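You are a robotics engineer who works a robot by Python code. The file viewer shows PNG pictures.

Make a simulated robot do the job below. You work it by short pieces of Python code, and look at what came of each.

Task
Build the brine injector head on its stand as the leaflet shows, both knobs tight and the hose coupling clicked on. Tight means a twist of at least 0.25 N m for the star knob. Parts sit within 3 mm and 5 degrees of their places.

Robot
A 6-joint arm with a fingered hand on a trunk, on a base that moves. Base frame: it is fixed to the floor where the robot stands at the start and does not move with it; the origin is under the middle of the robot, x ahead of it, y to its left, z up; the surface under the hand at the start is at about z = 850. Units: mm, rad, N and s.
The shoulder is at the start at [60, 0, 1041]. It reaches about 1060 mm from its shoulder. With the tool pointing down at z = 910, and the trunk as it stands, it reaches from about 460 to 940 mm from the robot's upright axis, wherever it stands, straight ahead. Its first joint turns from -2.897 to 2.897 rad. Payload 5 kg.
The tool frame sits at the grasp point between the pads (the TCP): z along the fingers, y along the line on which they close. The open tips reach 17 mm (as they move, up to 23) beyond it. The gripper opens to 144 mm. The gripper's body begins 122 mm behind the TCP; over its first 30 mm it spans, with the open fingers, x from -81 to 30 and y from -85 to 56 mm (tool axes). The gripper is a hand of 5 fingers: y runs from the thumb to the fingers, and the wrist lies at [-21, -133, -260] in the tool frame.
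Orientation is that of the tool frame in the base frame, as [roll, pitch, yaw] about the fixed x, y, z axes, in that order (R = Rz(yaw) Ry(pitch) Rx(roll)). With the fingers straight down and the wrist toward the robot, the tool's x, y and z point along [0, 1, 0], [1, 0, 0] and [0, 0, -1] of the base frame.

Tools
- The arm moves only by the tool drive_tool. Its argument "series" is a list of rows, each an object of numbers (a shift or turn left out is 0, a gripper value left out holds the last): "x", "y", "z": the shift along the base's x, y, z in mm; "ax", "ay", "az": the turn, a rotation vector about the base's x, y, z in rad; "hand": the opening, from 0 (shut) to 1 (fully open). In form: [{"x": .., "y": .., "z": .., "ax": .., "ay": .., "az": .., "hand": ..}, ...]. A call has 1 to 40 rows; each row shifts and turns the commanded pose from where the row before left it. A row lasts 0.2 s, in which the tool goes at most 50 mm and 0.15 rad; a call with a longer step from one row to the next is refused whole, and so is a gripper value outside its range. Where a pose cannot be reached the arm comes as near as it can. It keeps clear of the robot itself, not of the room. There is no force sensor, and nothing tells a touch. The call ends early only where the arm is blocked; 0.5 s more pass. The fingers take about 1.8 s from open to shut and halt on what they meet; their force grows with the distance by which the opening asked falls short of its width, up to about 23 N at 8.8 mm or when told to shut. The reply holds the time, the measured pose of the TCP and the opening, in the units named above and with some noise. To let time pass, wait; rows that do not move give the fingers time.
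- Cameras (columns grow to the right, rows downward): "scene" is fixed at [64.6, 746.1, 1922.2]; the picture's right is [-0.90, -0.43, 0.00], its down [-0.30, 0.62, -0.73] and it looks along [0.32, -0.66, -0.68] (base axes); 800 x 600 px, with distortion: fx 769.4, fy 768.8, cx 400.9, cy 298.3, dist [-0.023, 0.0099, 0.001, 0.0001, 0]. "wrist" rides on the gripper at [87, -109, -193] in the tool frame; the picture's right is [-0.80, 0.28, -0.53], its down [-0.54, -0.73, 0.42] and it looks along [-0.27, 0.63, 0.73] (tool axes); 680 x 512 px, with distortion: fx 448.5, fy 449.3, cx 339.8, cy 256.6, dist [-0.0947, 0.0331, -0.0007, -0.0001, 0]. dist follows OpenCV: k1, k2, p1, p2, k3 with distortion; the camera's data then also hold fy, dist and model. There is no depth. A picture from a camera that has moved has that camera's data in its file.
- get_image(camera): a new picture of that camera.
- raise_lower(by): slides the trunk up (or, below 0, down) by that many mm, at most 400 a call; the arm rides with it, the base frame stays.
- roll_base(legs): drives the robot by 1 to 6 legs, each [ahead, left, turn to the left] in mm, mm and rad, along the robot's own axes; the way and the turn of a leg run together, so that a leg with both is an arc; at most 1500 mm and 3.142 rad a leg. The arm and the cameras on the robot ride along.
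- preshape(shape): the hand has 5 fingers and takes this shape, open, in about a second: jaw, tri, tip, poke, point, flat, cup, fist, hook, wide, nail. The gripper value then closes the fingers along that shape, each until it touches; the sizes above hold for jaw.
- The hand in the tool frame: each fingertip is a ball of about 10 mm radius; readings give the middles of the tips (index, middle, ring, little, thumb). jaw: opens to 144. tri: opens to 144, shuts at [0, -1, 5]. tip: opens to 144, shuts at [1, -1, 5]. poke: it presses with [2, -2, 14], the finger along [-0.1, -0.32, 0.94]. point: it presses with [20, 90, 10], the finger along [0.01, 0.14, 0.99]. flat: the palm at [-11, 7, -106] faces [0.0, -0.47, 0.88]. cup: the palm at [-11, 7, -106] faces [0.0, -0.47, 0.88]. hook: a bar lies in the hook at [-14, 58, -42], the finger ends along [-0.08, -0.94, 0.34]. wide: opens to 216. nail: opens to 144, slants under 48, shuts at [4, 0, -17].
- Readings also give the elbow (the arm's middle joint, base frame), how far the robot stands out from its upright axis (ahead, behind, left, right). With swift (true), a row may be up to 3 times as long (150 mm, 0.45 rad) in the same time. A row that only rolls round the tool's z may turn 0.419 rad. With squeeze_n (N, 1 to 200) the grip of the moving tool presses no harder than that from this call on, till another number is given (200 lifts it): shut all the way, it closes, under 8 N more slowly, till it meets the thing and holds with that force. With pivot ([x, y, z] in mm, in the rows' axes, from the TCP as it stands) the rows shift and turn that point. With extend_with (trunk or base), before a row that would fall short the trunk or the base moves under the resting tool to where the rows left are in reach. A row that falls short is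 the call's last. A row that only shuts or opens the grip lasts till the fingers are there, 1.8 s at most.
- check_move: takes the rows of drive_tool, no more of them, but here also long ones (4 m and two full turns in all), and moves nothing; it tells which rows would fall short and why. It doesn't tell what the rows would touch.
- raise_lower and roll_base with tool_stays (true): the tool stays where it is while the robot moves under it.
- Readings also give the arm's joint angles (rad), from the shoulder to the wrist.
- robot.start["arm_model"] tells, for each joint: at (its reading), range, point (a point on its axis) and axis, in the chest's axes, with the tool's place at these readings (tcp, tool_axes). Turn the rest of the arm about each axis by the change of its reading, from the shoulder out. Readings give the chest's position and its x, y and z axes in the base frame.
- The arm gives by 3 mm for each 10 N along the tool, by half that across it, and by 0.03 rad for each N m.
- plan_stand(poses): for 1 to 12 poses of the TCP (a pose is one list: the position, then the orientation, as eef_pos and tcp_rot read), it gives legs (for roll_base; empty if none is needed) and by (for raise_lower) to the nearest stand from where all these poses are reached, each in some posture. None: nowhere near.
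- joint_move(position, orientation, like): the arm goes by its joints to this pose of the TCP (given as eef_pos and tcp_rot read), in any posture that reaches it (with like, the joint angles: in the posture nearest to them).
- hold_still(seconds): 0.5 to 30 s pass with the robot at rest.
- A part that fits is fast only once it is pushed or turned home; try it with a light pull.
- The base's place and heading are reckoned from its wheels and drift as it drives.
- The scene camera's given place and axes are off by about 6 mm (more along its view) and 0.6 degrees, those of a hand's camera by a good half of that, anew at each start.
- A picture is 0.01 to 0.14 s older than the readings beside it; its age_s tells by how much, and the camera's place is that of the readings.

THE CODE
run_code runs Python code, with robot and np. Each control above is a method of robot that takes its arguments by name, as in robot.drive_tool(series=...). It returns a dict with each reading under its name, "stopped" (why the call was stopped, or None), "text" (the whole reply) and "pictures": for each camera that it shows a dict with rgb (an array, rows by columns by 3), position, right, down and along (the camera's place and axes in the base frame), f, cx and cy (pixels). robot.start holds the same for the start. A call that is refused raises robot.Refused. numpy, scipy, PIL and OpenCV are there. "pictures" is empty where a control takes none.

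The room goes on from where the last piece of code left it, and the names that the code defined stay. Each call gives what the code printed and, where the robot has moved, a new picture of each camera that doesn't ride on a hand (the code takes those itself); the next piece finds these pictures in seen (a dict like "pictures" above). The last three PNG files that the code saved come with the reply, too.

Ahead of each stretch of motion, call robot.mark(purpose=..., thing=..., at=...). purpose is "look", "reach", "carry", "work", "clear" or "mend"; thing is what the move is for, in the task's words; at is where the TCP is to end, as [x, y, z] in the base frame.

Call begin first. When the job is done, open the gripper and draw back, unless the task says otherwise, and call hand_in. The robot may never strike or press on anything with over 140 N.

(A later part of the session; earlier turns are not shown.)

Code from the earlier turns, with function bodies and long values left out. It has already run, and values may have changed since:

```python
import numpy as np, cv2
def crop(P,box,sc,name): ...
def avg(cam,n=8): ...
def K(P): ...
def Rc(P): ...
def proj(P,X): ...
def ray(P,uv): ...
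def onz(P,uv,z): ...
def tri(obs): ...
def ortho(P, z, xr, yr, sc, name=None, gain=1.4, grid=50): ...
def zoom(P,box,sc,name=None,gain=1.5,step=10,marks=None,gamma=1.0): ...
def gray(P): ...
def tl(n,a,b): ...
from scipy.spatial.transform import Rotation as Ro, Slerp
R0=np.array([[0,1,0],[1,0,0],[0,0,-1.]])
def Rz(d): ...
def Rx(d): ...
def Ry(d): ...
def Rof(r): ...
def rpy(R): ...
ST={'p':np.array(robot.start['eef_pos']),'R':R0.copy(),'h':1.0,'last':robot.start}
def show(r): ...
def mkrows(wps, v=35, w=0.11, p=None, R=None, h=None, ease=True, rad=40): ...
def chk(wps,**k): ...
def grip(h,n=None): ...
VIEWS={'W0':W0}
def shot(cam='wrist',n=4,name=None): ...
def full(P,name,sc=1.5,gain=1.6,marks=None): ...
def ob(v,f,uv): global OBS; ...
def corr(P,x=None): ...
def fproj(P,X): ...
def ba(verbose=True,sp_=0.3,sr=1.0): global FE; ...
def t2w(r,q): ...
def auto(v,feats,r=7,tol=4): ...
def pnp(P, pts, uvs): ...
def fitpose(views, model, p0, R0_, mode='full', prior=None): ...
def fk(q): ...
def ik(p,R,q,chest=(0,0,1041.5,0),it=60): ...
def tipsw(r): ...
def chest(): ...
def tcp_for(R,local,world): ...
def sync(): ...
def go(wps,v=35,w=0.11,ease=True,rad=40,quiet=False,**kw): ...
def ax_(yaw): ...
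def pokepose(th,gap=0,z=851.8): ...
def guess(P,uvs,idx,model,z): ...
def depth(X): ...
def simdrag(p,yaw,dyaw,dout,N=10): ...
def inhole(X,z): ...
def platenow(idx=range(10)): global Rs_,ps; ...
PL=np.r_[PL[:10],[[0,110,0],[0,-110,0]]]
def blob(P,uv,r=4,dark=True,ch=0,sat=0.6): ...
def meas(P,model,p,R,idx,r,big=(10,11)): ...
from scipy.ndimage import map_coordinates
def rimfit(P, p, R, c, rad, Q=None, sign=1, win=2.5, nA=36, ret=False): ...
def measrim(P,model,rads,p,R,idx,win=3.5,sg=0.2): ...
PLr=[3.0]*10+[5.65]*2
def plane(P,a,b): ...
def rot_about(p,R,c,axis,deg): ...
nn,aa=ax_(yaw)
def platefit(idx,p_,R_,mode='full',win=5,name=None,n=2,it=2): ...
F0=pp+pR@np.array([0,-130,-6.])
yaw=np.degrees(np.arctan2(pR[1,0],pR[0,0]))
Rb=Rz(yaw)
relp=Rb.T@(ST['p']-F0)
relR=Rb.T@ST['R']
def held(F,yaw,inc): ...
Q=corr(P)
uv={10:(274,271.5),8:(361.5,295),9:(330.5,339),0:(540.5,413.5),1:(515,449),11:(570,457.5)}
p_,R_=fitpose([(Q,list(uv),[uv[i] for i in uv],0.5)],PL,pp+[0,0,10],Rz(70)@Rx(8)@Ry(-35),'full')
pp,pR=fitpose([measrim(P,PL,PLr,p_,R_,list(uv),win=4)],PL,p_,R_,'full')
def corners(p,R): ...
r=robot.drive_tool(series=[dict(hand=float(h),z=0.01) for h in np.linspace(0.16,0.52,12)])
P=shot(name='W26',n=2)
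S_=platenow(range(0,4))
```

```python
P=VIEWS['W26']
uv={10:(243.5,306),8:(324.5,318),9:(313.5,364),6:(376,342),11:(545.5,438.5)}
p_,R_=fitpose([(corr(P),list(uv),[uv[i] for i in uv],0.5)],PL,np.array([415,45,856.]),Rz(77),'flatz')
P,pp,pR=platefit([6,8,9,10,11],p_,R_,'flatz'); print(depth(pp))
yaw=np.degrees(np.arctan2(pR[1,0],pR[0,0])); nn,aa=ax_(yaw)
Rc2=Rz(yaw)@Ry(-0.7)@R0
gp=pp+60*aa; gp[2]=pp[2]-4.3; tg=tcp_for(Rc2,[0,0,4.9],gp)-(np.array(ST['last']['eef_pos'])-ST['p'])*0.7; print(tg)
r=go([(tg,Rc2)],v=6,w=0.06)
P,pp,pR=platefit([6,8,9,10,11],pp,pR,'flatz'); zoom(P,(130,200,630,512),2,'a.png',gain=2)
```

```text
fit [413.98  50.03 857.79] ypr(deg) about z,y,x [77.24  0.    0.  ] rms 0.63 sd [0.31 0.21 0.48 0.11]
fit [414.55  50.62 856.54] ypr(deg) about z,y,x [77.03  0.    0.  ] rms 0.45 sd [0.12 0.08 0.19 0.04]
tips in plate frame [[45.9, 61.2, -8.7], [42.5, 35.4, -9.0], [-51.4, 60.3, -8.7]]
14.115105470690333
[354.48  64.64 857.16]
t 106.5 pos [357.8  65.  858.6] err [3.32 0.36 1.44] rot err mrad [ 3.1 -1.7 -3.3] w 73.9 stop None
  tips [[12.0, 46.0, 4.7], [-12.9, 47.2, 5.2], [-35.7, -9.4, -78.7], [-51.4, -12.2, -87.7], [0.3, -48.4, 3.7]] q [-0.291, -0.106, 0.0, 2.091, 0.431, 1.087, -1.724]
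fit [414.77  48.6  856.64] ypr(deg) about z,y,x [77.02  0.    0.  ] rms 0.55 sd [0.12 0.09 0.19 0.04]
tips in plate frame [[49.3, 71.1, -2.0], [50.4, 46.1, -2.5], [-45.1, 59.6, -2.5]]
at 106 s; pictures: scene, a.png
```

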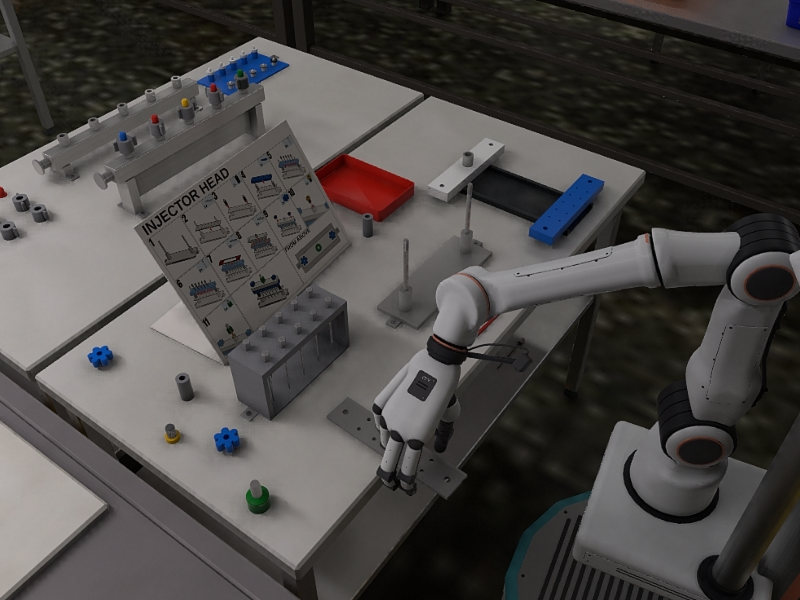

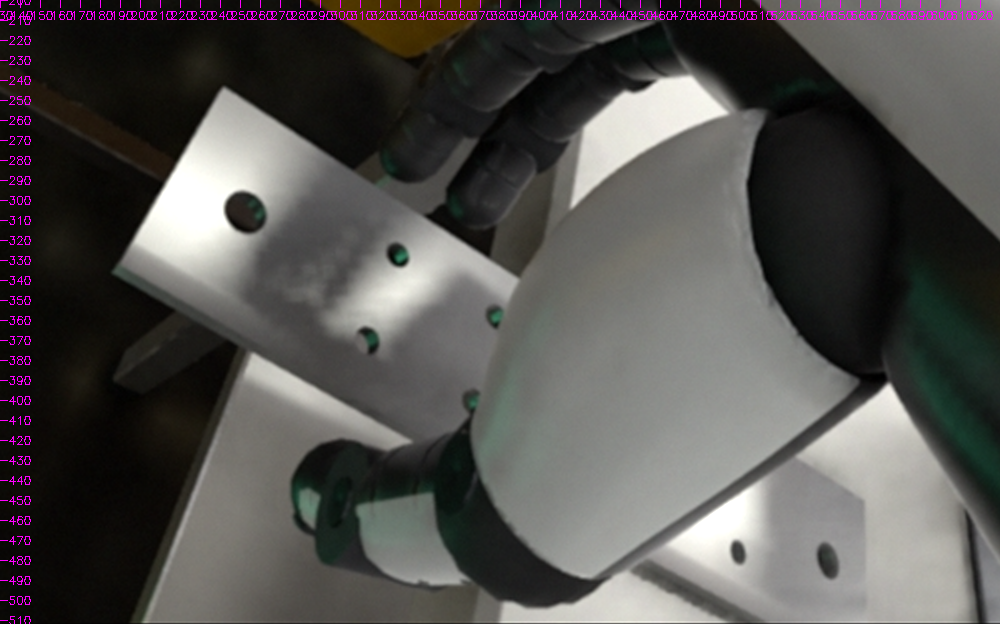

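```python
r=go([(ST['p']-2*nn+[0,0,-0.8],)],v=4)
P,pp,pR=platefit([1,8,9,10,11],pp,pR,'flatz')
h_=((tipsw(r)-pp)@pR)[[0,1,4],2].mean()
if -6<h_<-2:
    r=grip(0.0,15)
    r=robot.hold_still(seconds=0.5); show(r)
    P,pp,pR=platefit([1,8,9,10,11],pp,pR,'full'); zoom(P,(130,200,630,512),2,'a.png',gain=2)
```

```text
t 106.9 pos [355.4  62.8 856.5] err [1.37 0.11 0.14] rot err mrad [ 3.1 -1.7 -3.3] w 73.9 stop None
  tips [[12.0, 46.0, 4.7], [-12.9, 47.2, 5.2], [-35.7, -9.4, -78.7], [-51.4, -12.2, -87.7], [0.3, -48.4, 3.7]] q [-0.286, -0.108, 0.0, 2.094, 0.433, 1.089, -1.73]
fit [413.62  49.62 857.42] ypr(deg) about z,y,x [77.12  0.    0.  ] rms 0.22 sd [0.11 0.07 0.15 0.04]
tips in plate frame [[46.0, 71.5, -4.9], [47.1, 46.6, -5.4], [-48.5, 60.2, -5.4]]
t 108.6 pos [355.4  63.1 856.2] err [ 1.37  0.41 -0.16] rot err mrad [ 3.1 -1.7 -3.3] w 50.8 stop None
  tips [[12.2, 34.9, 6.2], [-12.4, 35.9, 4.6], [-35.3, -9.9, -84.7], [-51.3, -10.7, -95.0], [0.1, -36.9, 4.2]] q [-0.286, -0.108, 0.0, 2.094, 0.433, 1.089, -1.73]
t 109.1 pos [355.4  63.1 856.2] err [ 1.37  0.41 -0.16] rot err mrad [ 3.1 -1.7 -3.3] w 50.7 stop None
  tips [[12.2, 34.9, 6.2], [-12.4, 35.9, 4.6], [-35.1, -7.7, -89.8], [-51.8, -8.6, -97.9], [0.1, -36.9, 4.2]] q [-0.286, -0.108, 0.0, 2.094, 0.433, 1.089, -1.728]
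fit [413.61  49.42 857.33] ypr(deg) about z,y,x [77.66 -0.   -0.03] rms 0.24 sd [0.23 0.16 0.35 0.45 0.17 0.08]
tips in plate frame [[36.1, 71.5, -6.8], [36.7, 46.9, -5.1], [-35.9, 60.4, -5.9]]
at 109 s; pictures: scene, a.png
```

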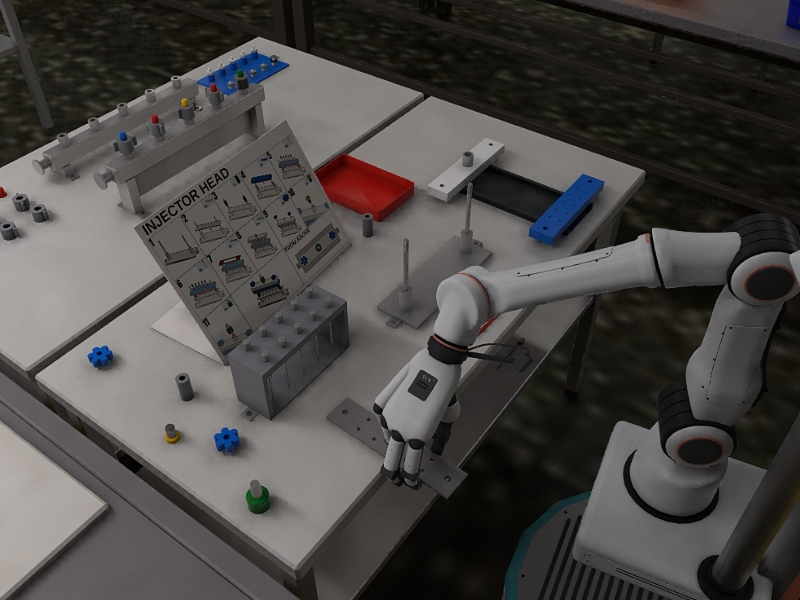

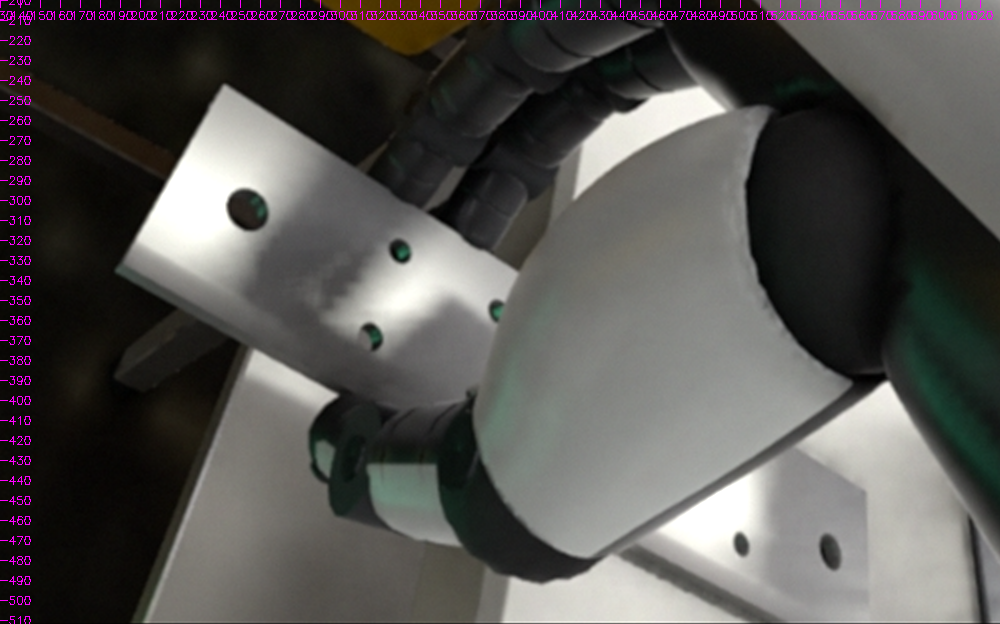

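```python
robot.mark(purpose='carry',thing='guide plate',at=[548,195,905])
F0=pp+pR@np.array([0,-130,-6.]); yaw=np.degrees(np.arctan2(pR[1,0],pR[0,0])); print(F0,yaw)
Rb=Rz(yaw); relp=Rb.T@(ST['p']-F0); relR=Rb.T@ST['R']
r=go([held(F0,yaw,7)],v=8,w=0.05)
R_=Rz(yaw)@Rx(6.6); P,pp,pR=platefit([1,8,9,10,11],F0+R_@[0,130,6],R_,'full',win=7); zoom(P,(130,200,630,512),2,'a.png',gain=2); print(corners(pp,pR))
Bt=np.array([557.,242.5,908.5])
def trailer(F,yaw0,pull,N=14):
    # swing until the plate points at the barb
    F=F.copy(); y=yaw0; out=[]; ye=-5
    for k in range(6):
        F_=F.copy(); out=[]
        for i in range(1,N+1):
            y=yaw0+(ye-yaw0)*i/N; wgt=np.clip((i/N-0.4),0,None); tot=sum(np.clip((j/N-0.4),0,None) for j in range(1,N+1))
            F_=F_+ax_(y)[1]*pull*wgt/tot; out.append((F_.copy(),y))
        d=Bt-F_; ye=np.degrees(np.arctan2(-d[0],d[1]))
    return out,np.linalg.norm(d[:2])
for pull in (0,5,10): o,d=trailer(F0,yaw,pull); print(pull,o[-1],d,np.hypot(d-7,57)+7-130)
```

```text
[540.61  21.63 851.4 ] 77.65777424507124
t 111.3 pos [358.2  61.6 880.3] err [ 2.19 -0.65  0.69] rot err mrad [-2.2 -3.8 -0. ] w 50.5 stop None
  tips [[13.3, 35.3, 6.3], [-12.4, 35.9, 4.6], [-36.4, -7.7, -93.3], [-52.4, -8.4, -99.3], [0.1, -36.9, 4.2]] q [-0.248, -0.047, 0.0, 1.981, 0.367, 1.279, -1.719]
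fit [415.64  50.11 873.7 ] ypr(deg) about z,y,x [77.7  -0.25  6.92] rms 0.28 sd [0.19 0.17 0.37 0.45 0.17 0.1 ]
tips in plate frame [[34.5, 71.8, -6.6], [34.8, 46.1, -4.8], [-37.9, 59.5, -5.0]]
[[535.07  -4.5  851.95]
 [547.    50.22 852.2 ]
 [282.87  50.37 883.29]
 [294.8  105.08 883.54]]
0 (array([540.61,  21.63, 851.4 ]), np.float64(-4.2432493872903905)) 221.47235531031137 98.91753241317471
5 (array([539.77,  26.45, 851.4 ]), np.float64(-4.560525710361546)) 216.73911193806356 94.34648623009195
10 (array([538.96,  31.27, 851.4 ]), np.float64(-4.880091266136333)) 212.0030818630833 89.77984766740022
at 111 s; pictures: scene, a.png
```

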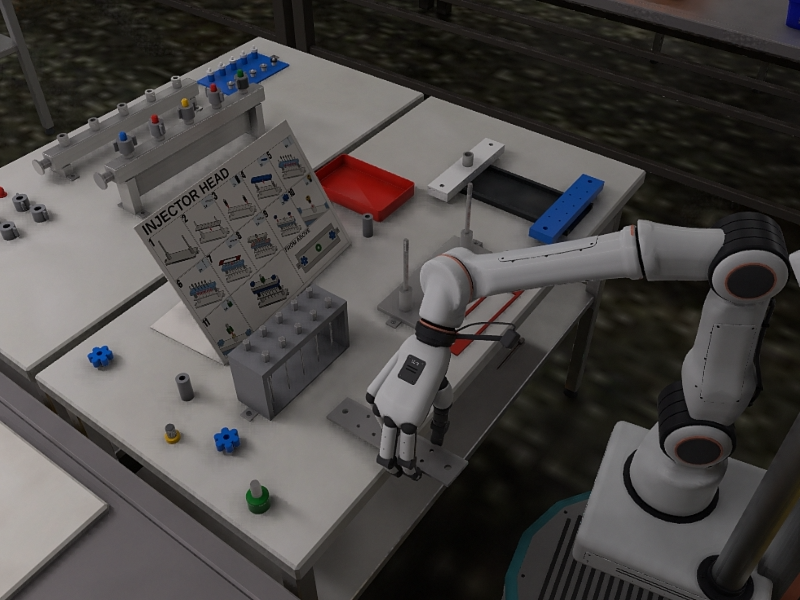

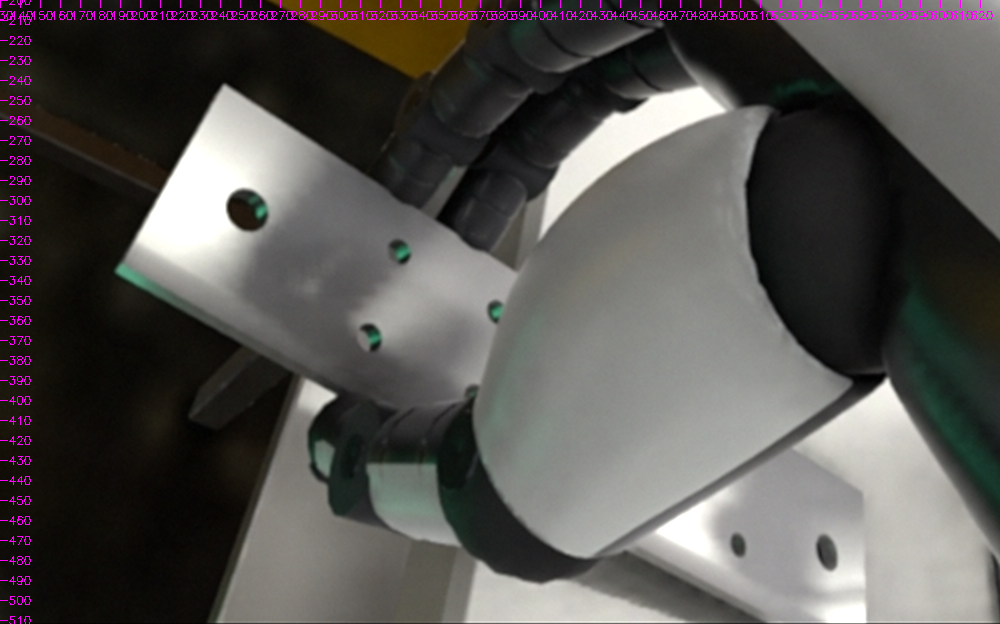

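```python
nn,aa=ax_(yaw); d=-30*aa+[0,0,12]
r=go([(ST['p']+d,)],v=8)
P,pp,pR=platefit([1,8,9,10,11],pp+d,pR,'full',win=9,it=3); zoom(P,(130,200,630,512),2,'a.png',gain=2); print(corners(pp,pR))
```

```text
t 112.8 pos [386.2  56.5 893.3] err [0.88 0.66 1.69] rot err mrad [ 0.4 -1.3  2.7] w 50.3 stop None
  tips [[13.3, 35.3, 6.3], [-12.4, 35.9, 4.6], [-36.4, -7.7, -93.3], [-52.4, -8.4, -99.3], [0.1, -36.9, 4.2]] q [-0.22, 0.021, 0.0, 1.876, 0.335, 1.339, -1.735]
fit [443.4   41.41 885.51] ypr(deg) about z,y,x [76.37  3.38  7.33] rms 2.65 sd [0.18 0.16 0.36 0.42 0.17 0.1 ]
tips in plate frame [[36.1, 73.7, -3.8], [37.1, 48.0, -1.8], [-35.8, 58.9, -6.5]]
[[561.06 -17.24 864.66]
 [574.23  37.09 861.36]
 [310.91  45.42 897.79]
 [324.08  99.75 894.49]]
at 113 s; pictures: scene, a.png
```

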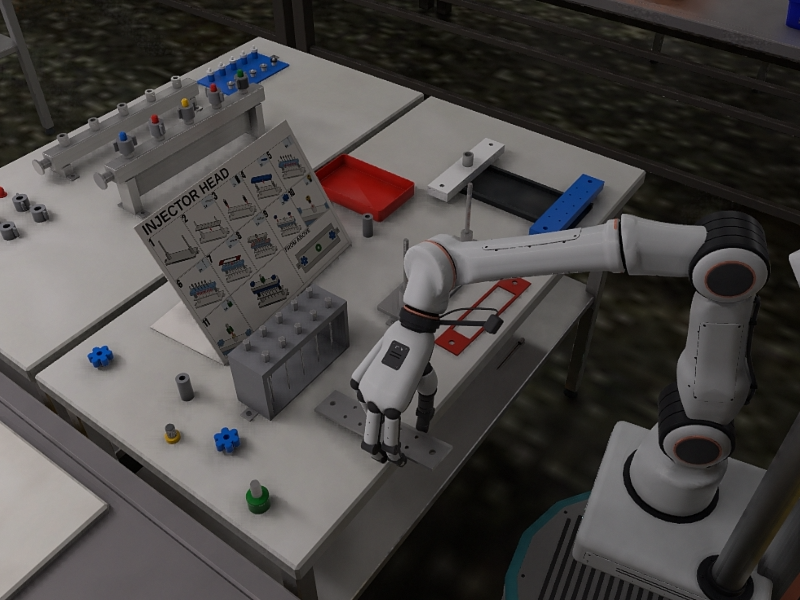

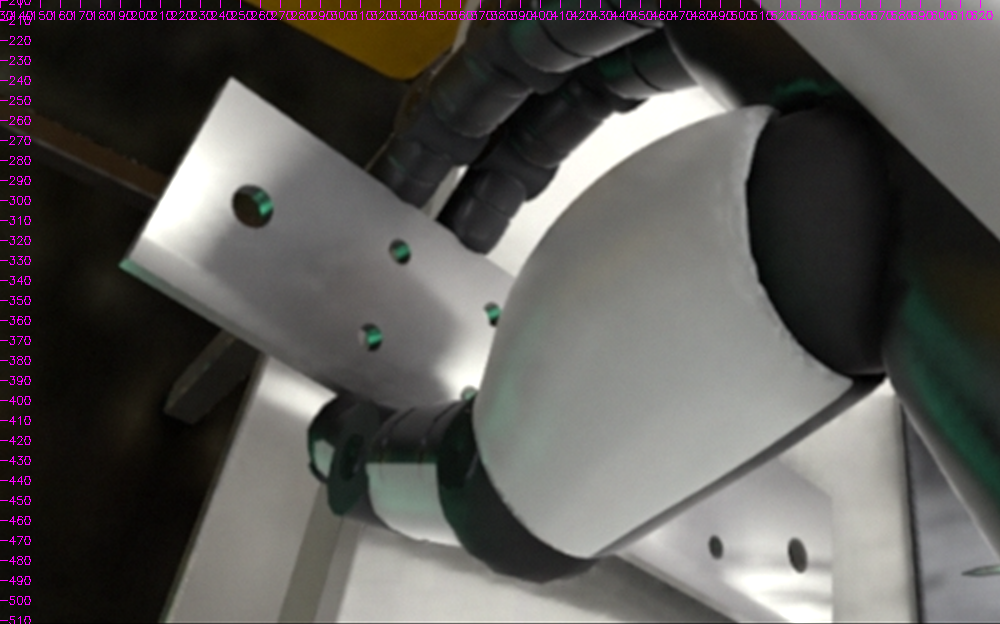

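```python
uv={10:(256.3,303),8:(330,325.7),9:(315.3,368.3),1:(488,473.5),11:(529,477)}
p_,R_=fitpose([(corr(P),list(uv),[uv[i] for i in uv],0.5)],PL,pp,pR,'full')
P,pp,pR=platefit([1,8,9,10,11],p_,R_,'full'); print(corners(pp,pR))
F0=pp+pR@np.array([0,-130,-6.]); yaw,inc,_=Ro.from_matrix(pR).as_euler('ZXY',degrees=True); print(F0,yaw,inc)
Rb=Rz(yaw)@Rx(inc); relp=Rb.T@(ST['p']-F0); relR=Rb.T@ST['R']
def trailer(F,yaw0,pulls,N=14):
    out=[]; ye=-5
    for k in range(6):
        F_=F.copy(); out=[]
        for i in range(1,N+1):
            y=yaw0+(ye-yaw0)*i/N; F_=F_+ax_(y)[1]*pulls[i-1]; out.append((F_.copy(),y))
        d=Bt-F_; ye=np.degrees(np.arctan2(-d[0],d[1]))
    return out,np.linalg.norm(d[:2])
for pull in (0,10,20,30):
    o,d=trailer(F0,yaw,[0]*3+[pull/3]*3+[0]*8); print(pull,o[-1],d,np.hypot(d-7,57)+7-130)
```

```text
fit [443.24  43.98 881.04] ypr(deg) about z,y,x [77.88  0.12 10.76] rms 0.18 sd [0.51 0.45 1.01 1.07 0.42 0.25]
fit [443.17  43.95 880.87] ypr(deg) about z,y,x [77.88  0.54 10.8 ] rms 0.26 sd [0.2  0.18 0.4  0.43 0.16 0.11]
tips in plate frame [[35.8, 72.1, -5.1], [36.1, 46.6, -1.6], [-36.6, 59.8, -3.8]]
[[560.99 -10.27 850.89]
 [572.74  44.48 850.37]
 [311.38  43.78 899.59]
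 [323.13  98.53 899.06]]
[566.87  17.1  850.63] 77.78097611612166 10.795047417787877
0 (array([566.87,  17.1 , 850.63]), np.float64(2.5066498620349904)) 225.61180917379178 102.92061240674423
10 (array([559.21,  23.48, 850.63]), np.float64(0.5773858557897142)) 219.02681236196025 96.55493426560449
20 (array([551.71,  30.05, 850.63]), np.float64(-1.4263496477990572)) 212.51305622629553 90.27122703138488
30 (array([544.39,  36.82, 850.63]), np.float64(-3.5084386632914857)) 206.06905455545788 84.06880132362738
at 113 s; pictures: none, as the robot has not moved
```

```python
o,d=trailer(F0,yaw,[9]*4+[0]*10); print(o[-1],d,np.hypot(d-7,57)+7-130)
wp=[held(F,y,inc+(16.8-inc)*min(1,(i+1)/9)) for i,(F,y) in enumerate(o)]
chk(wp,v=20,w=0.1)
r=go(wp[:-2],v=20,w=0.1,rad=5)
F,y=o[-3]; R_=Rz(y)@Rx(16.8); p_=F+R_@[0,130,6]
P,pp,pR=platefit([1,8,9,10,11],p_,R_,'full',win=7,it=3); print(corners(pp,pR)); full(P,'a.png',1.3,marks=fproj(corr(P),Bt))
S_=shot('scene',3); zoom(S_,(220,360,420,540),5,'b.png',gain=1.8)
```

```text
(array([535.06,  33.44, 850.63]), np.float64(-5.99093434656811)) 210.21251255298446 88.05526588573161
16 every row is in reach
fingertips at the last pose, as now bent (base frame): [[591.0, 223.0, 908.0], [588.0, 198.0, 904.0], [540.0, 159.0, 993.0], [537.0, 142.0, 997.0], [518.0, 219.0, 907.0]]
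t 116.1 pos [516.3 213.6 910.6] err [ 0.58  0.87 -0.2 ] rot err mrad [ 0.8  2.9 -2.1] w 0.1 stop None
  tips [[12.7, 7.8, 5.0], [-13.1, 6.7, 4.1], [-36.1, -9.0, -84.3], [-50.9, -9.9, -92.9], [-0.7, -4.6, 3.1]] q [-0.634, 0.216, 0.0, 1.613, -0.464, 0.768, 0.581]
fit [518.63 156.18 903.74] ypr(deg) about z,y,x [ 9.11  2.03 18.45] rms 5.04 sd [0.21 0.11 0.39 0.13 0.38 0.14]
tips in plate frame [[15.4, 68.1, -17.0], [12.7, 42.6, -13.8], [2.1, 55.6, -14.6]]
[[508.6   31.6  857.92]
 [563.86  40.46 855.94]
 [472.4  275.58 940.16]
 [527.66 284.44 938.18]]
at 116 s; pictures: scene, a.png, b.png
```

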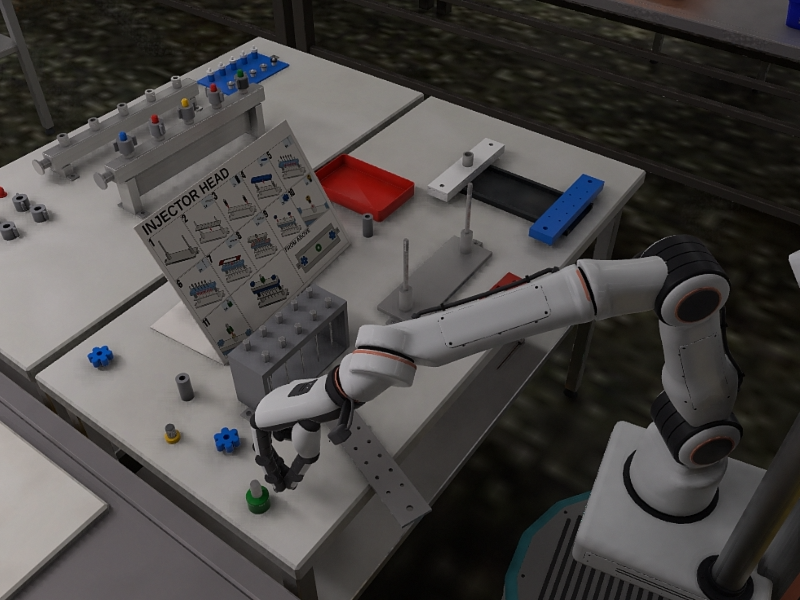

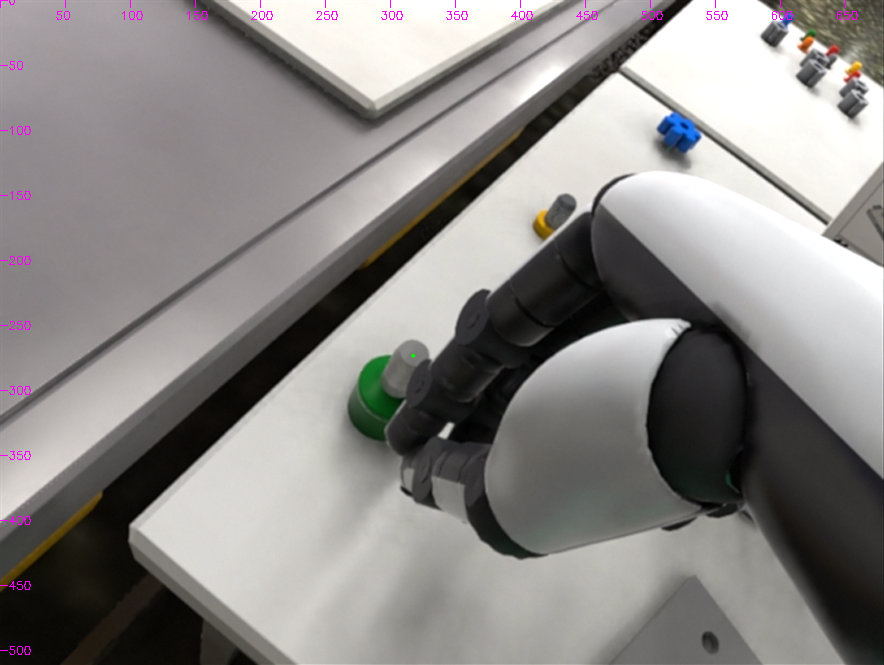

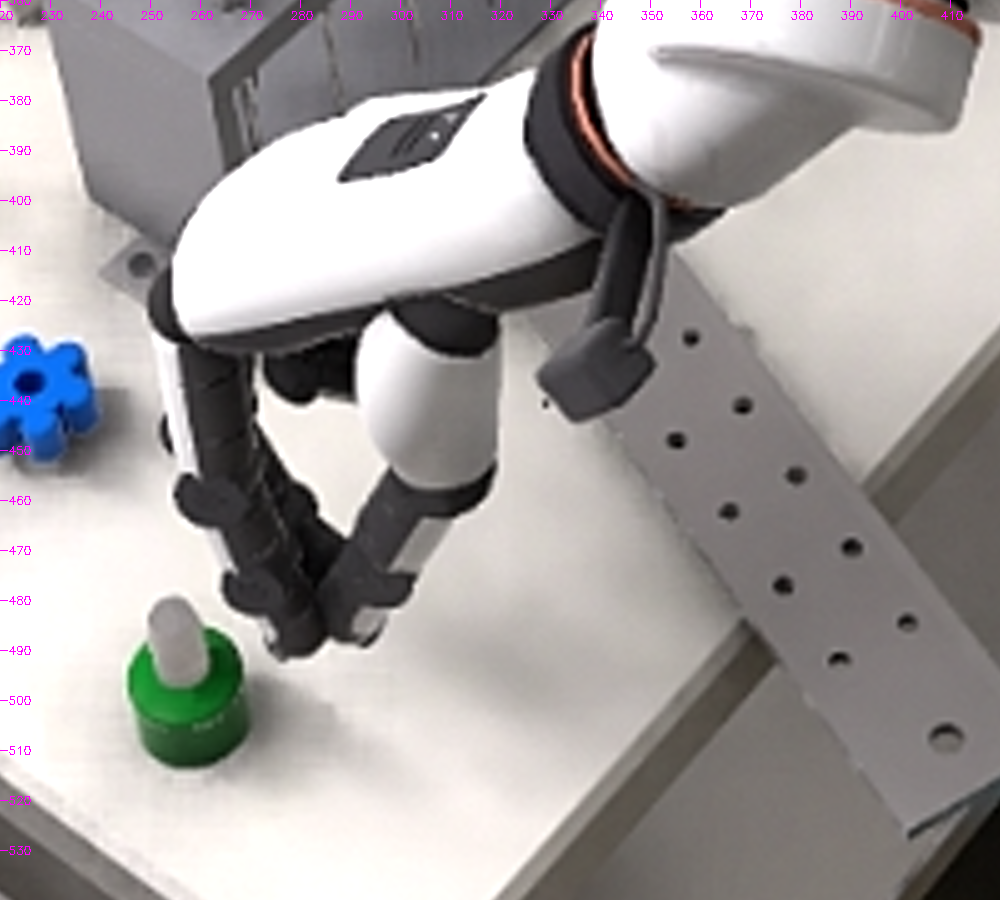

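```python
robot.mark(purpose='mend',thing='guide plate',at=[365,108,840])
p_,R_=guess(S_,[(355.3,448),(387.7,491.7)],[2,8],PL,856.2)
ps,Rs_=fitpose([meas(S_,PL,p_,R_,range(1,10),3.5)],PL,p_,R_,'flat'); print(depth(ps))
print('barb',onz(corr(P),(317.5,273.5),908.5))
pp=ps+[1.5,3,0]; yaw=np.degrees(np.arctan2(Rs_[1,0],Rs_[0,0])); nn,aa=ax_(yaw); pR=Rz(yaw)
for s in (65,70,75,80): print(s,depth(pp+(s-12.5)*aa+46*nn))
```

```text
fit [432.5   89.54 856.2 ] ypr(deg) about z,y,x [59.02  0.    0.  ] rms 0.81 sd [0.12 0.13 0.14]
24.82020203030672
barb [[556.8  242.39 908.5 ]]
65 -7.110928284951899
70 -11.788710203102484
75 -16.466492121253122
80 -21.144274039403765
at 116 s; pictures: none, as the robot has not moved
```

```python
Rc3=Rz(yaw)@Ry(4)@R0
gp=pp+79*aa-1.5*nn; gp[2]=856.5-23; tg=tcp_for(Rc3,[0,0,4.9],gp); print(tg)
wp=[(tg+[0,0,50],Rc3,0.5)]
chk(wp+[(tg,)],v=30)
r=go(wp,v=22,w=0.12,squeeze_n=200)
P,pp,pR=platefit([1,8,9,10,11],pp,pR,'flatz',win=7,it=3); full(P,'a.png',1.2)
```

```text
[365.67 132.21 838.39]
12 every row is in reach
fingertips at the last pose, as now bent (base frame): [[360.0, 144.0, 833.0], [381.0, 130.0, 833.0], [396.0, 111.0, 923.0], [409.0, 103.0, 932.0], [365.0, 128.0, 836.0]]
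t 118.6 pos [365.6 133.1 889.9] err [-0.07  0.89  1.51] rot err mrad [ 2.6 -3.9  2.1] w 68.8 stop None
  tips [[12.1, 44.7, 4.9], [-12.7, 45.8, 6.5], [-34.7, -9.9, -79.2], [-52.0, -11.6, -87.1], [0.2, -47.5, 3.9]] q [-0.532, -0.086, 0.0, 1.962, 0.145, 0.906, -0.946]
fit [433.11  91.8  856.11] ypr(deg) about z,y,x [58.99  0.    0.  ] rms 0.29 sd [0.14 0.05 0.2  0.04]
tips in plate frame [[44.9, 91.3, 25.9], [45.9, 66.5, 24.3], [-47.0, 79.2, 33.0]]
at 119 s; pictures: scene, a.png
```

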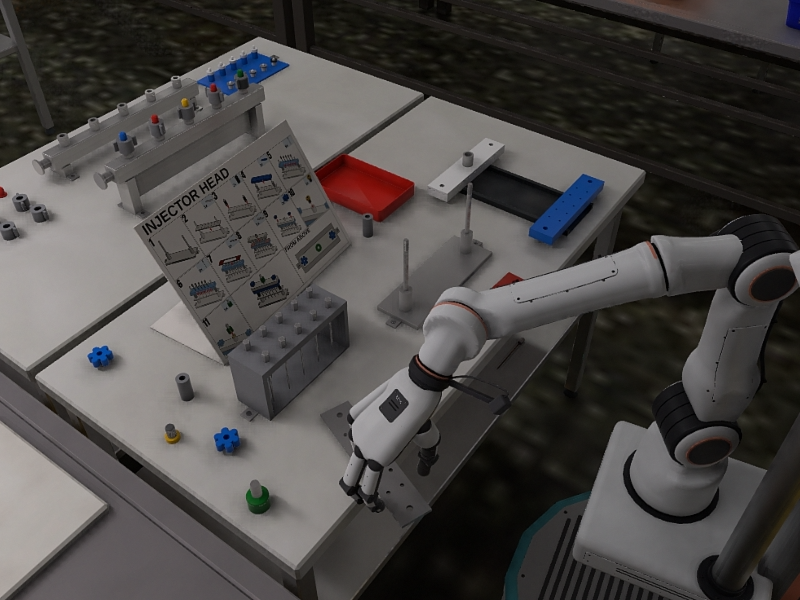

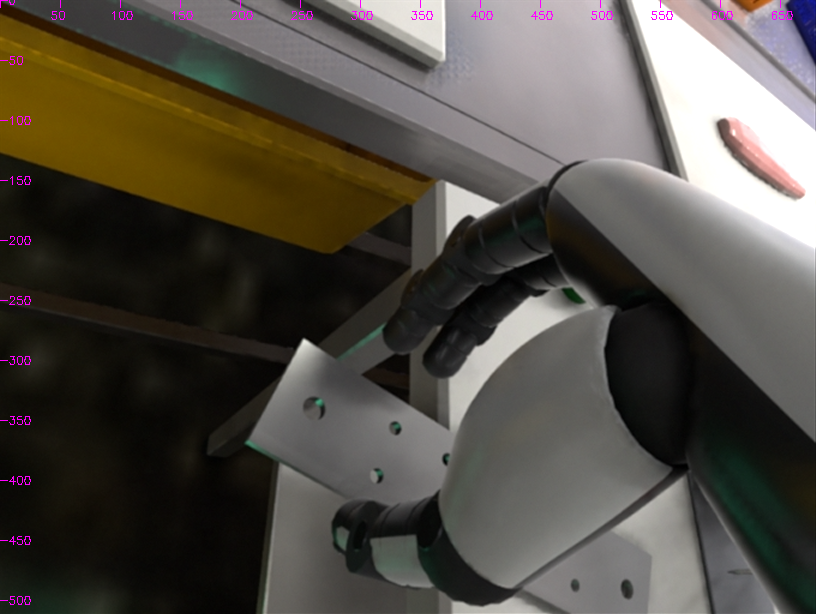

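```python
r=go([(ST['p']+[0,0,-50.5]-0.7*nn,)],v=12)
r=robot.drive_tool(series=[dict(hand=float(h),z=0.001) for h in np.linspace(0.46,0.285,6)]); ST['h']=0.285; show(r)
r=robot.hold_still(seconds=0.5); show(r)
P,pp,pR=platefit([0,1,8,9,10,11],pp,pR,'full',win=6,it=3); full(P,'a.png',1.2); print(corners(pp,pR))
S_=shot('scene',3); zoom(S_,(310,400,450,540),6,'b.png',gain=1.8)
```

```text
t 120.2 pos [365.6 133.  839.5] err [0.29 1.39 1.61] rot err mrad [1.6 0.2 2.1] w 71.2 stop None
  tips [[11.7, 46.3, 4.7], [-12.7, 45.8, 6.5], [-34.7, -9.9, -79.2], [-52.0, -11.6, -87.1], [0.2, -47.5, 3.9]] q [-0.531, -0.042, 0.0, 2.046, 0.239, 0.773, -0.981]
t 123.2 pos [367.  132.4 839.3] err [1.69 0.79 1.41] rot err mrad [ 1.6  0.2 -1.9] w 39.2 stop None
  tips [[11.1, 30.3, 5.1], [-13.7, 30.8, 4.8], [-35.6, -8.2, -87.4], [-51.6, -10.6, -95.7], [1.2, -28.8, 3.9]] q [-0.532, -0.04, 0.0, 2.042, 0.23, 0.777, -0.974]
t 123.7 pos [367.  132.3 839.7] err [1.69 0.69 1.81] rot err mrad [-0.2  1.3 -1.9] w 40.6 stop None
  tips [[11.3, 32.3, 6.5], [-13.0, 31.9, 5.0], [-36.1, -9.2, -82.4], [-51.8, -9.9, -89.8], [0.0, -29.7, 4.8]] q [-0.532, -0.042, 0.0, 2.04, 0.229, 0.778, -0.972]
fit [425.16  91.81 867.9 ] ypr(deg) about z,y,x [59.13 -3.21  3.23] rms 5.4 sd [0.27 0.05 0.32 0.27 0.18 0.07]
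tips in plate frame [[34.6, 79.6, -43.5], [34.3, 55.4, -40.6], [-26.7, 69.0, -33.4]]
[[522.32   2.04 853.04]
 [551.    50.03 856.18]
 [299.08 134.51 867.66]
 [327.76 182.5  870.79]]
at 124 s; pictures: scene, a.png, b.png
```

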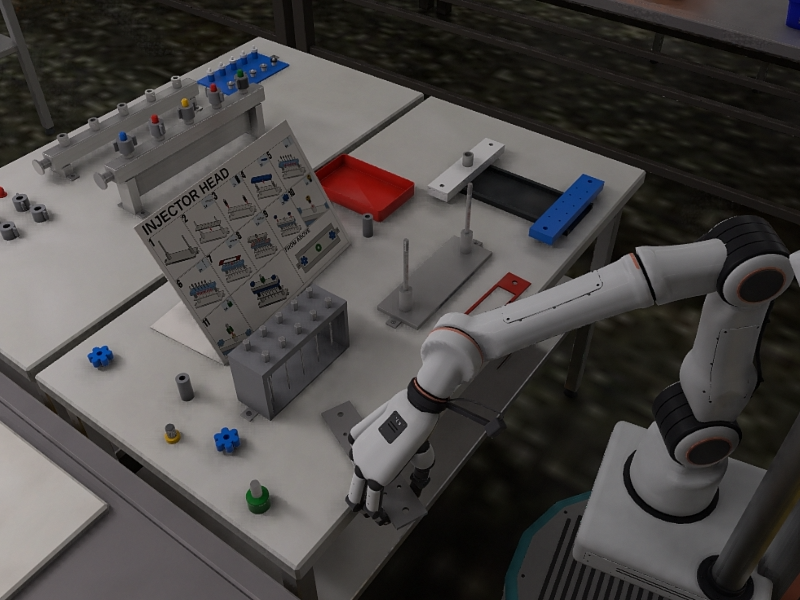

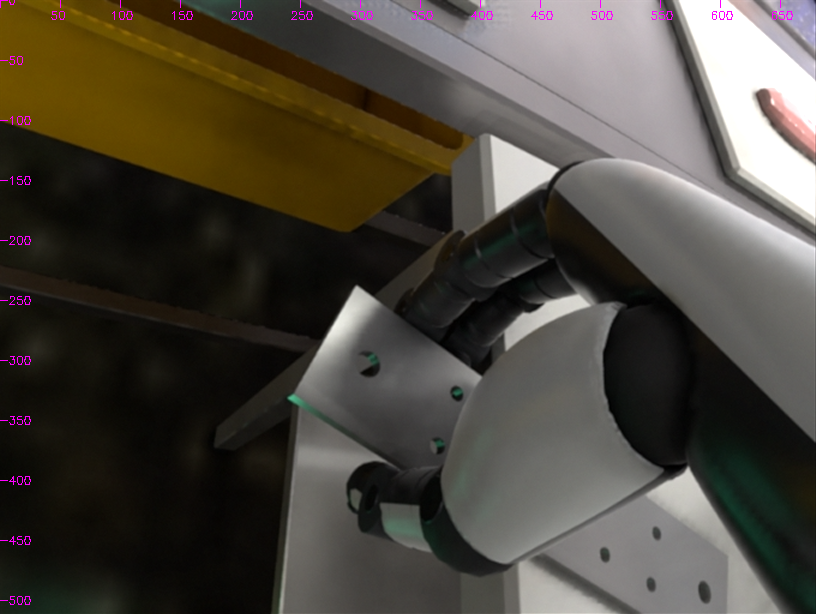

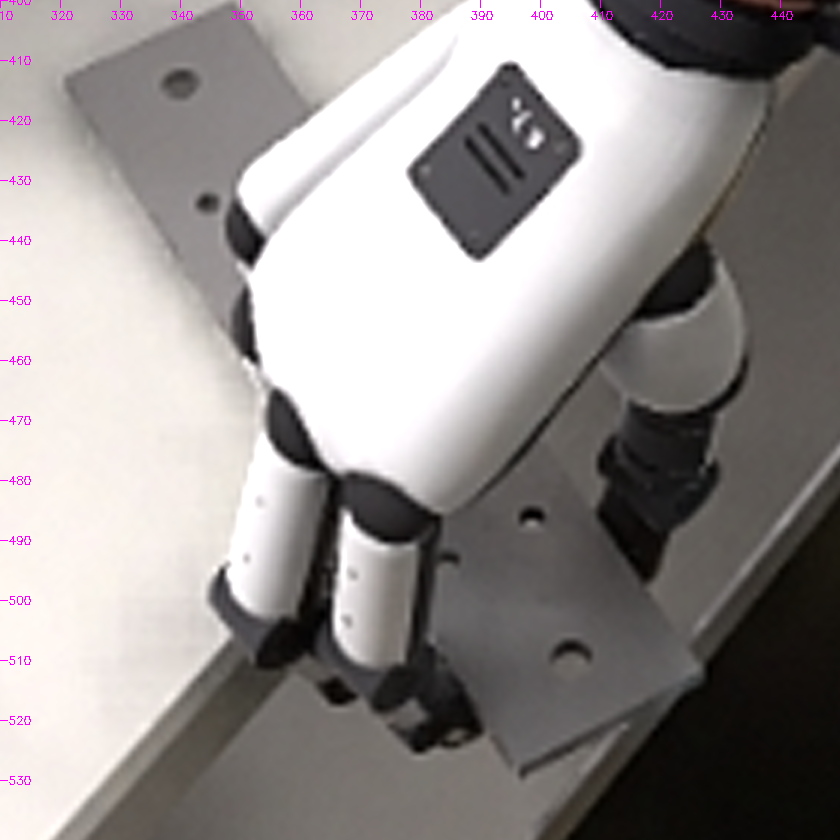

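```python
import io,contextlib
from scipy.optimize import minimize
def quiet(f,*a,**k):
    with contextlib.redirect_stdout(io.StringIO()): return f(*a,**k)
def findpose(P,model,rads,idx,p0,R0_,sd=(4,4,3,2,4,2),n=60,seed=0):
    Q=corr(P); g=np.log(P['fl'][...,0].astype(np.float32)+8); idx=list(idx); maps=[]
    for i in idx:
        rp=rads[i]*Q['f']/np.linalg.norm(p0+R0_@model[i]-Q['position']); s=max(rp*0.6,1)
        maps.append(np.clip(cv2.GaussianBlur(g,(0,0),2*s)-cv2.GaussianBlur(g,(0,0),s),-0.3,0.25))
    def un(x): return p0+R0_@x[:3],R0_@Ro.from_rotvec(np.radians(x[3:])).as_matrix()
    sd=np.array(sd,float)
    def cost(y):
        p,R=un(y*sd); uv=fproj(Q,p+model[idx]@R.T)
        return -sum(map_coordinates(m,[[v],[u]],order=1,mode='nearest')[0] for m,(u,v) in zip(maps,uv))+0.003*(y**2).sum()
    rng=np.random.default_rng(seed); Y=rng.normal(size=(1500,6)); c=np.array([cost(y) for y in Y]); best=None
    for y in Y[np.argsort(c)[:6]]:
        s=minimize(cost,y,method='Powell',options=dict(xtol=1e-2,ftol=1e-4))
        if best is None or s.fun<best.fun: best=s
    return un(best.x*sd)
def partfit(model,rads,idx,p_,R_,mode='full',name=None,n=2,search=True,P=None,sd=(4,4,3,2,4,2)):
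    P=shot(name=name,n=n) if P is None else P
    if search: p1,R1=findpose(P,model,rads,idx,p_,R_,sd)
    else: p1,R1=p_,R_
    m=measrim(P,model,rads,p1,R1,idx,win=3.5); p1,R1=quiet(fitpose,[m],model,p1,R1,'full')
    m=measrim(P,model,rads,p1,R1,idx,win=2.5)
    p1,R1=fitpose([m],model,p1,R1 if mode=='full' else Rz(Ro.from_matrix(R1).as_euler('ZXY',degrees=True)[0]),mode)
    print('  yaw,inc,roll',Ro.from_matrix(R1).as_euler('ZXY',degrees=True),'tips in part frame',((tipsw(P['r'])-p1)@R1)[[0,1,4]].round(1).tolist())
    return P,p1,R1
P,pp,pR=partfit(PL,PLr,[0,1,3,8,9,10,11],np.array([434,93,856.1]),Rz(59)); print(corners(pp,pR))
```

```text
fit [435.64  93.57 857.12] ypr(deg) about z,y,x [56.69  0.56 -0.01] rms 0.8 sd [0.26 0.05 0.29 0.27 0.18 0.07]
  yaw,inc,roll [56.69 -0.01  0.56] tips in part frame [[26.2, 91.2, -25.9], [26.9, 66.9, -24.4], [-35.1, 77.5, -20.4]]
[[528.89  -1.26 851.42]
 [559.64  45.54 850.87]
 [311.59 141.5  851.36]
 [342.34 188.3  850.82]]
at 124 s; pictures: none, as the robot has not moved
```

```python
yaw=56.7; nn,aa=ax_(yaw); Rc3=Rz(yaw)@Ry(-9)@R0
tg=pp+80*aa+0.3*nn; tg[2]=pp[2]-17.2; tg-=np.array([1.2,0.7,0.8])
r=go([(tg,Rc3,0.36)],v=6,w=0.06)
P,pp,pR=partfit(PL,PLr,[1,8,9,10,11],pp,pR)
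r=grip(0.265)
r=robot.hold_still(seconds=0.5); show(r)
P,pp,pR=partfit(PL,PLr,[1,8,9,10,11],pp,pR); full(P,'a.png',1.2); print(corners(pp,pR))
```

```text
t 125.9 pos [370.2 138.5 839.7] err [2.46 1.46 0.58] rot err mrad [-2.3 -0.9 -4.4] w 51.4 stop None
  tips [[12.7, 36.0, 5.7], [-13.1, 36.2, 5.7], [-35.9, -10.0, -79.3], [-51.8, -11.5, -87.3], [-0.7, -37.0, 3.7]] q [-0.485, -0.147, 0.0, 2.229, 0.719, 0.545, -1.302]
fit [434.42  93.65 857.55] ypr(deg) about z,y,x [56.95  0.12 -0.08] rms 0.15 sd [0.35 0.1  0.31 0.32 0.23 0.09]
  yaw,inc,roll [56.95 -0.08  0.12] tips in part frame [[39.2, 90.7, -17.7], [39.1, 64.9, -17.7], [-33.4, 77.9, -27.2]]
t 127.8 pos [370.1 138.1 839.4] err [2.36 1.06 0.28] rot err mrad [-1.8 -0.  -6.4] w 40.0 stop None
  tips [[13.4, 29.3, 5.4], [-12.9, 28.2, 4.7], [-35.9, -7.1, -92.1], [-51.3, -7.5, -99.5], [0.0, -29.1, 2.9]] q [-0.485, -0.147, 0.0, 2.231, 0.719, 0.543, -1.3]
t 128.3 pos [370.2 138.2 839.5] err [2.46 1.16 0.38] rot err mrad [-3.7 -1.1 -6.4] w 38.5 stop None
  tips [[13.5, 30.0, 6.1], [-11.8, 28.4, 5.0], [-35.8, -8.0, -91.2], [-52.4, -7.8, -98.4], [-0.3, -29.6, 3.8]] q [-0.485, -0.147, 0.0, 2.231, 0.717, 0.543, -1.3]
fit [434.39  93.22 857.57] ypr(deg) about z,y,x [57.29  0.17 -0.13] rms 0.15 sd [0.35 0.09 0.31 0.32 0.23 0.09]
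  yaw,inc,roll [57.29 -0.13  0.17] tips in part frame [[34.0, 91.3, -19.2], [31.8, 66.1, -18.4], [-25.4, 78.5, -26.3]]
[[528.65  -0.61 851.94]
 [558.91  46.51 851.78]
 [309.87 139.88 851.36]
 [340.13 187.   851.2 ]]
at 128 s; pictures: scene, a.png
```

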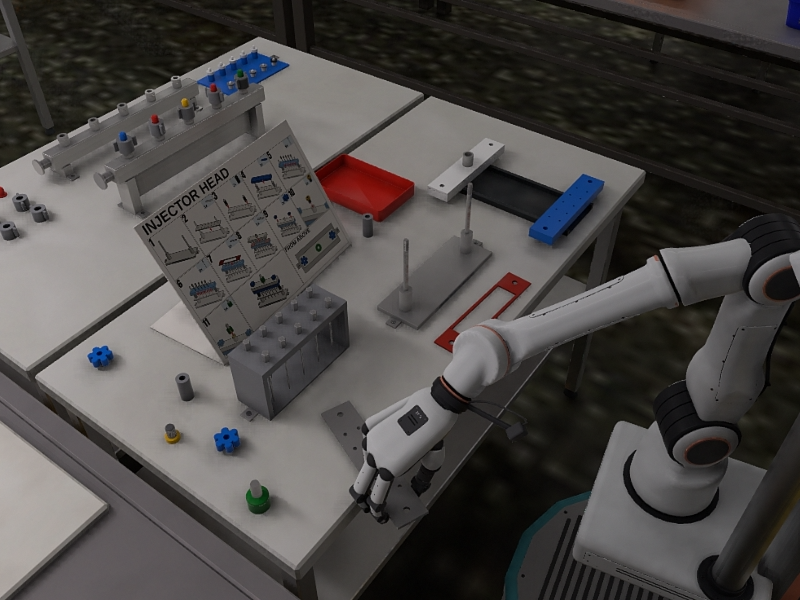

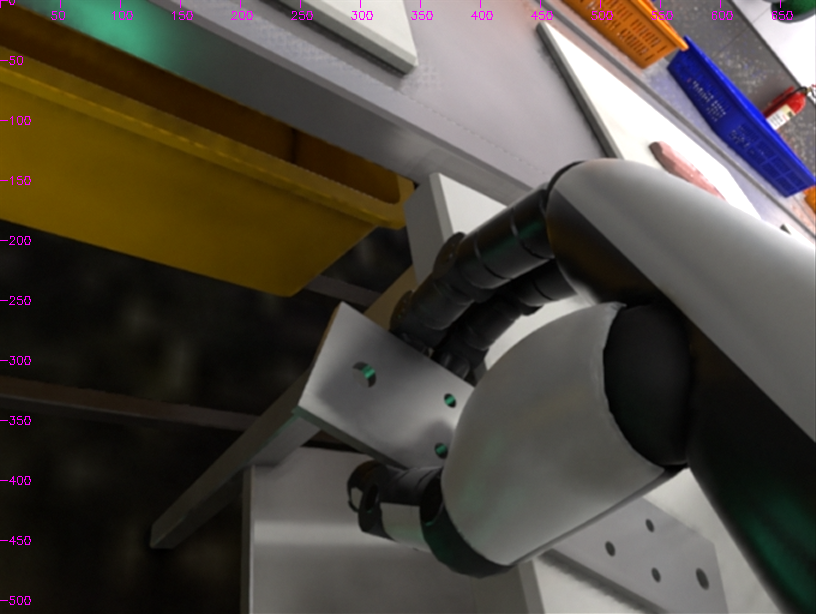

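```python
r=go([(ST['p']-2*nn,None,0.225)],v=4)
r=robot.hold_still(seconds=0.6); show(r)
P,pp,pR=partfit(PL,PLr,[0,1,8,10,11],pp,pR); print(corners(pp,pR))
robot.mark(purpose='carry',thing='guide plate',at=[548,215,895])
yaw=Ro.from_matrix(pR).as_euler('ZXY',degrees=True)[0]; F0=pp+pR@np.array([0,-130,-6.]); F0[2]=851.3
Rb=Rz(yaw); relp=Rb.T@(ST['p']-F0); relR=Rb.T@ST['R']
r=go([held(F0,yaw,11)],v=8,w=0.05)
R_=Rz(yaw)@Rx(10); P,pp,pR=partfit(PL,PLr,[0,1,8,10,11],F0+R_@[0,130,6],R_,sd=(4,4,4,2,8,2)); print(corners(pp,pR)); full(P,'a.png',1.2)
```

```text
t 129.0 pos [366.9 136.4 840.7] err [0.25 1.03 1.58] rot err mrad [-1.8 -0.  -6.4] w 36.3 stop None
  tips [[12.2, 26.5, 5.2], [-11.8, 21.3, 2.7], [-35.1, -7.7, -90.5], [-52.4, -7.8, -98.4], [1.4, -20.2, 2.1]] q [-0.482, -0.154, 0.0, 2.238, 0.723, 0.545, -1.306]
t 129.6 pos [367.1 136.4 840.7] err [0.45 1.03 1.58] rot err mrad [-2.9 -1.7 -8.4] w 32.9 stop None
  tips [[12.2, 26.5, 5.2], [-13.1, 24.0, 3.7], [-36.8, -5.2, -93.1], [-53.0, -8.3, -100.8], [0.2, -24.1, 3.1]] q [-0.483, -0.154, 0.0, 2.238, 0.721, 0.543, -1.304]
fit [435.33  94.   860.23] ypr(deg) about z,y,x [57.59  0.27  2.02] rms 0.22 sd [0.52 0.16 0.45 0.31 0.25 0.15]
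  yaw,inc,roll [57.58  2.02  0.27] tips in part frame [[26.6, 91.1, -23.7], [23.3, 65.9, -21.7], [-24.0, 80.1, -29.3]]
[[529.79   0.8  849.78]
 [559.81  48.07 849.52]
 [310.46 140.11 858.95]
 [340.47 187.38 858.68]]
t 132.2 pos [370.4 134.  880.5] err [ 2.46 -0.55  1.11] rot err mrad [-1.5 -5.  -3.4] w 34.4 stop None
  tips [[12.2, 26.5, 5.2], [-13.1, 24.0, 3.7], [-35.1, -6.8, -92.1], [-52.3, -8.4, -98.7], [0.0, -26.3, 4.1]] q [-0.377, -0.119, 0.0, 2.122, 0.688, 0.831, -1.325]
fit [440.31  90.6  884.4 ] ypr(deg) about z,y,x [58.07  0.13 11.84] rms 0.34 sd [0.45 0.2  0.51 0.31 0.24 0.17]
  yaw,inc,roll [58.04 11.84  0.13] tips in part frame [[27.2, 91.2, -21.8], [23.8, 66.0, -20.2], [-25.4, 80.2, -29.0]]
[[532.39   0.13 851.92]
 [562.02  47.65 851.79]
 [316.5  134.83 905.26]
 [346.12 182.36 905.13]]
at 132 s; pictures: scene, a.png
```

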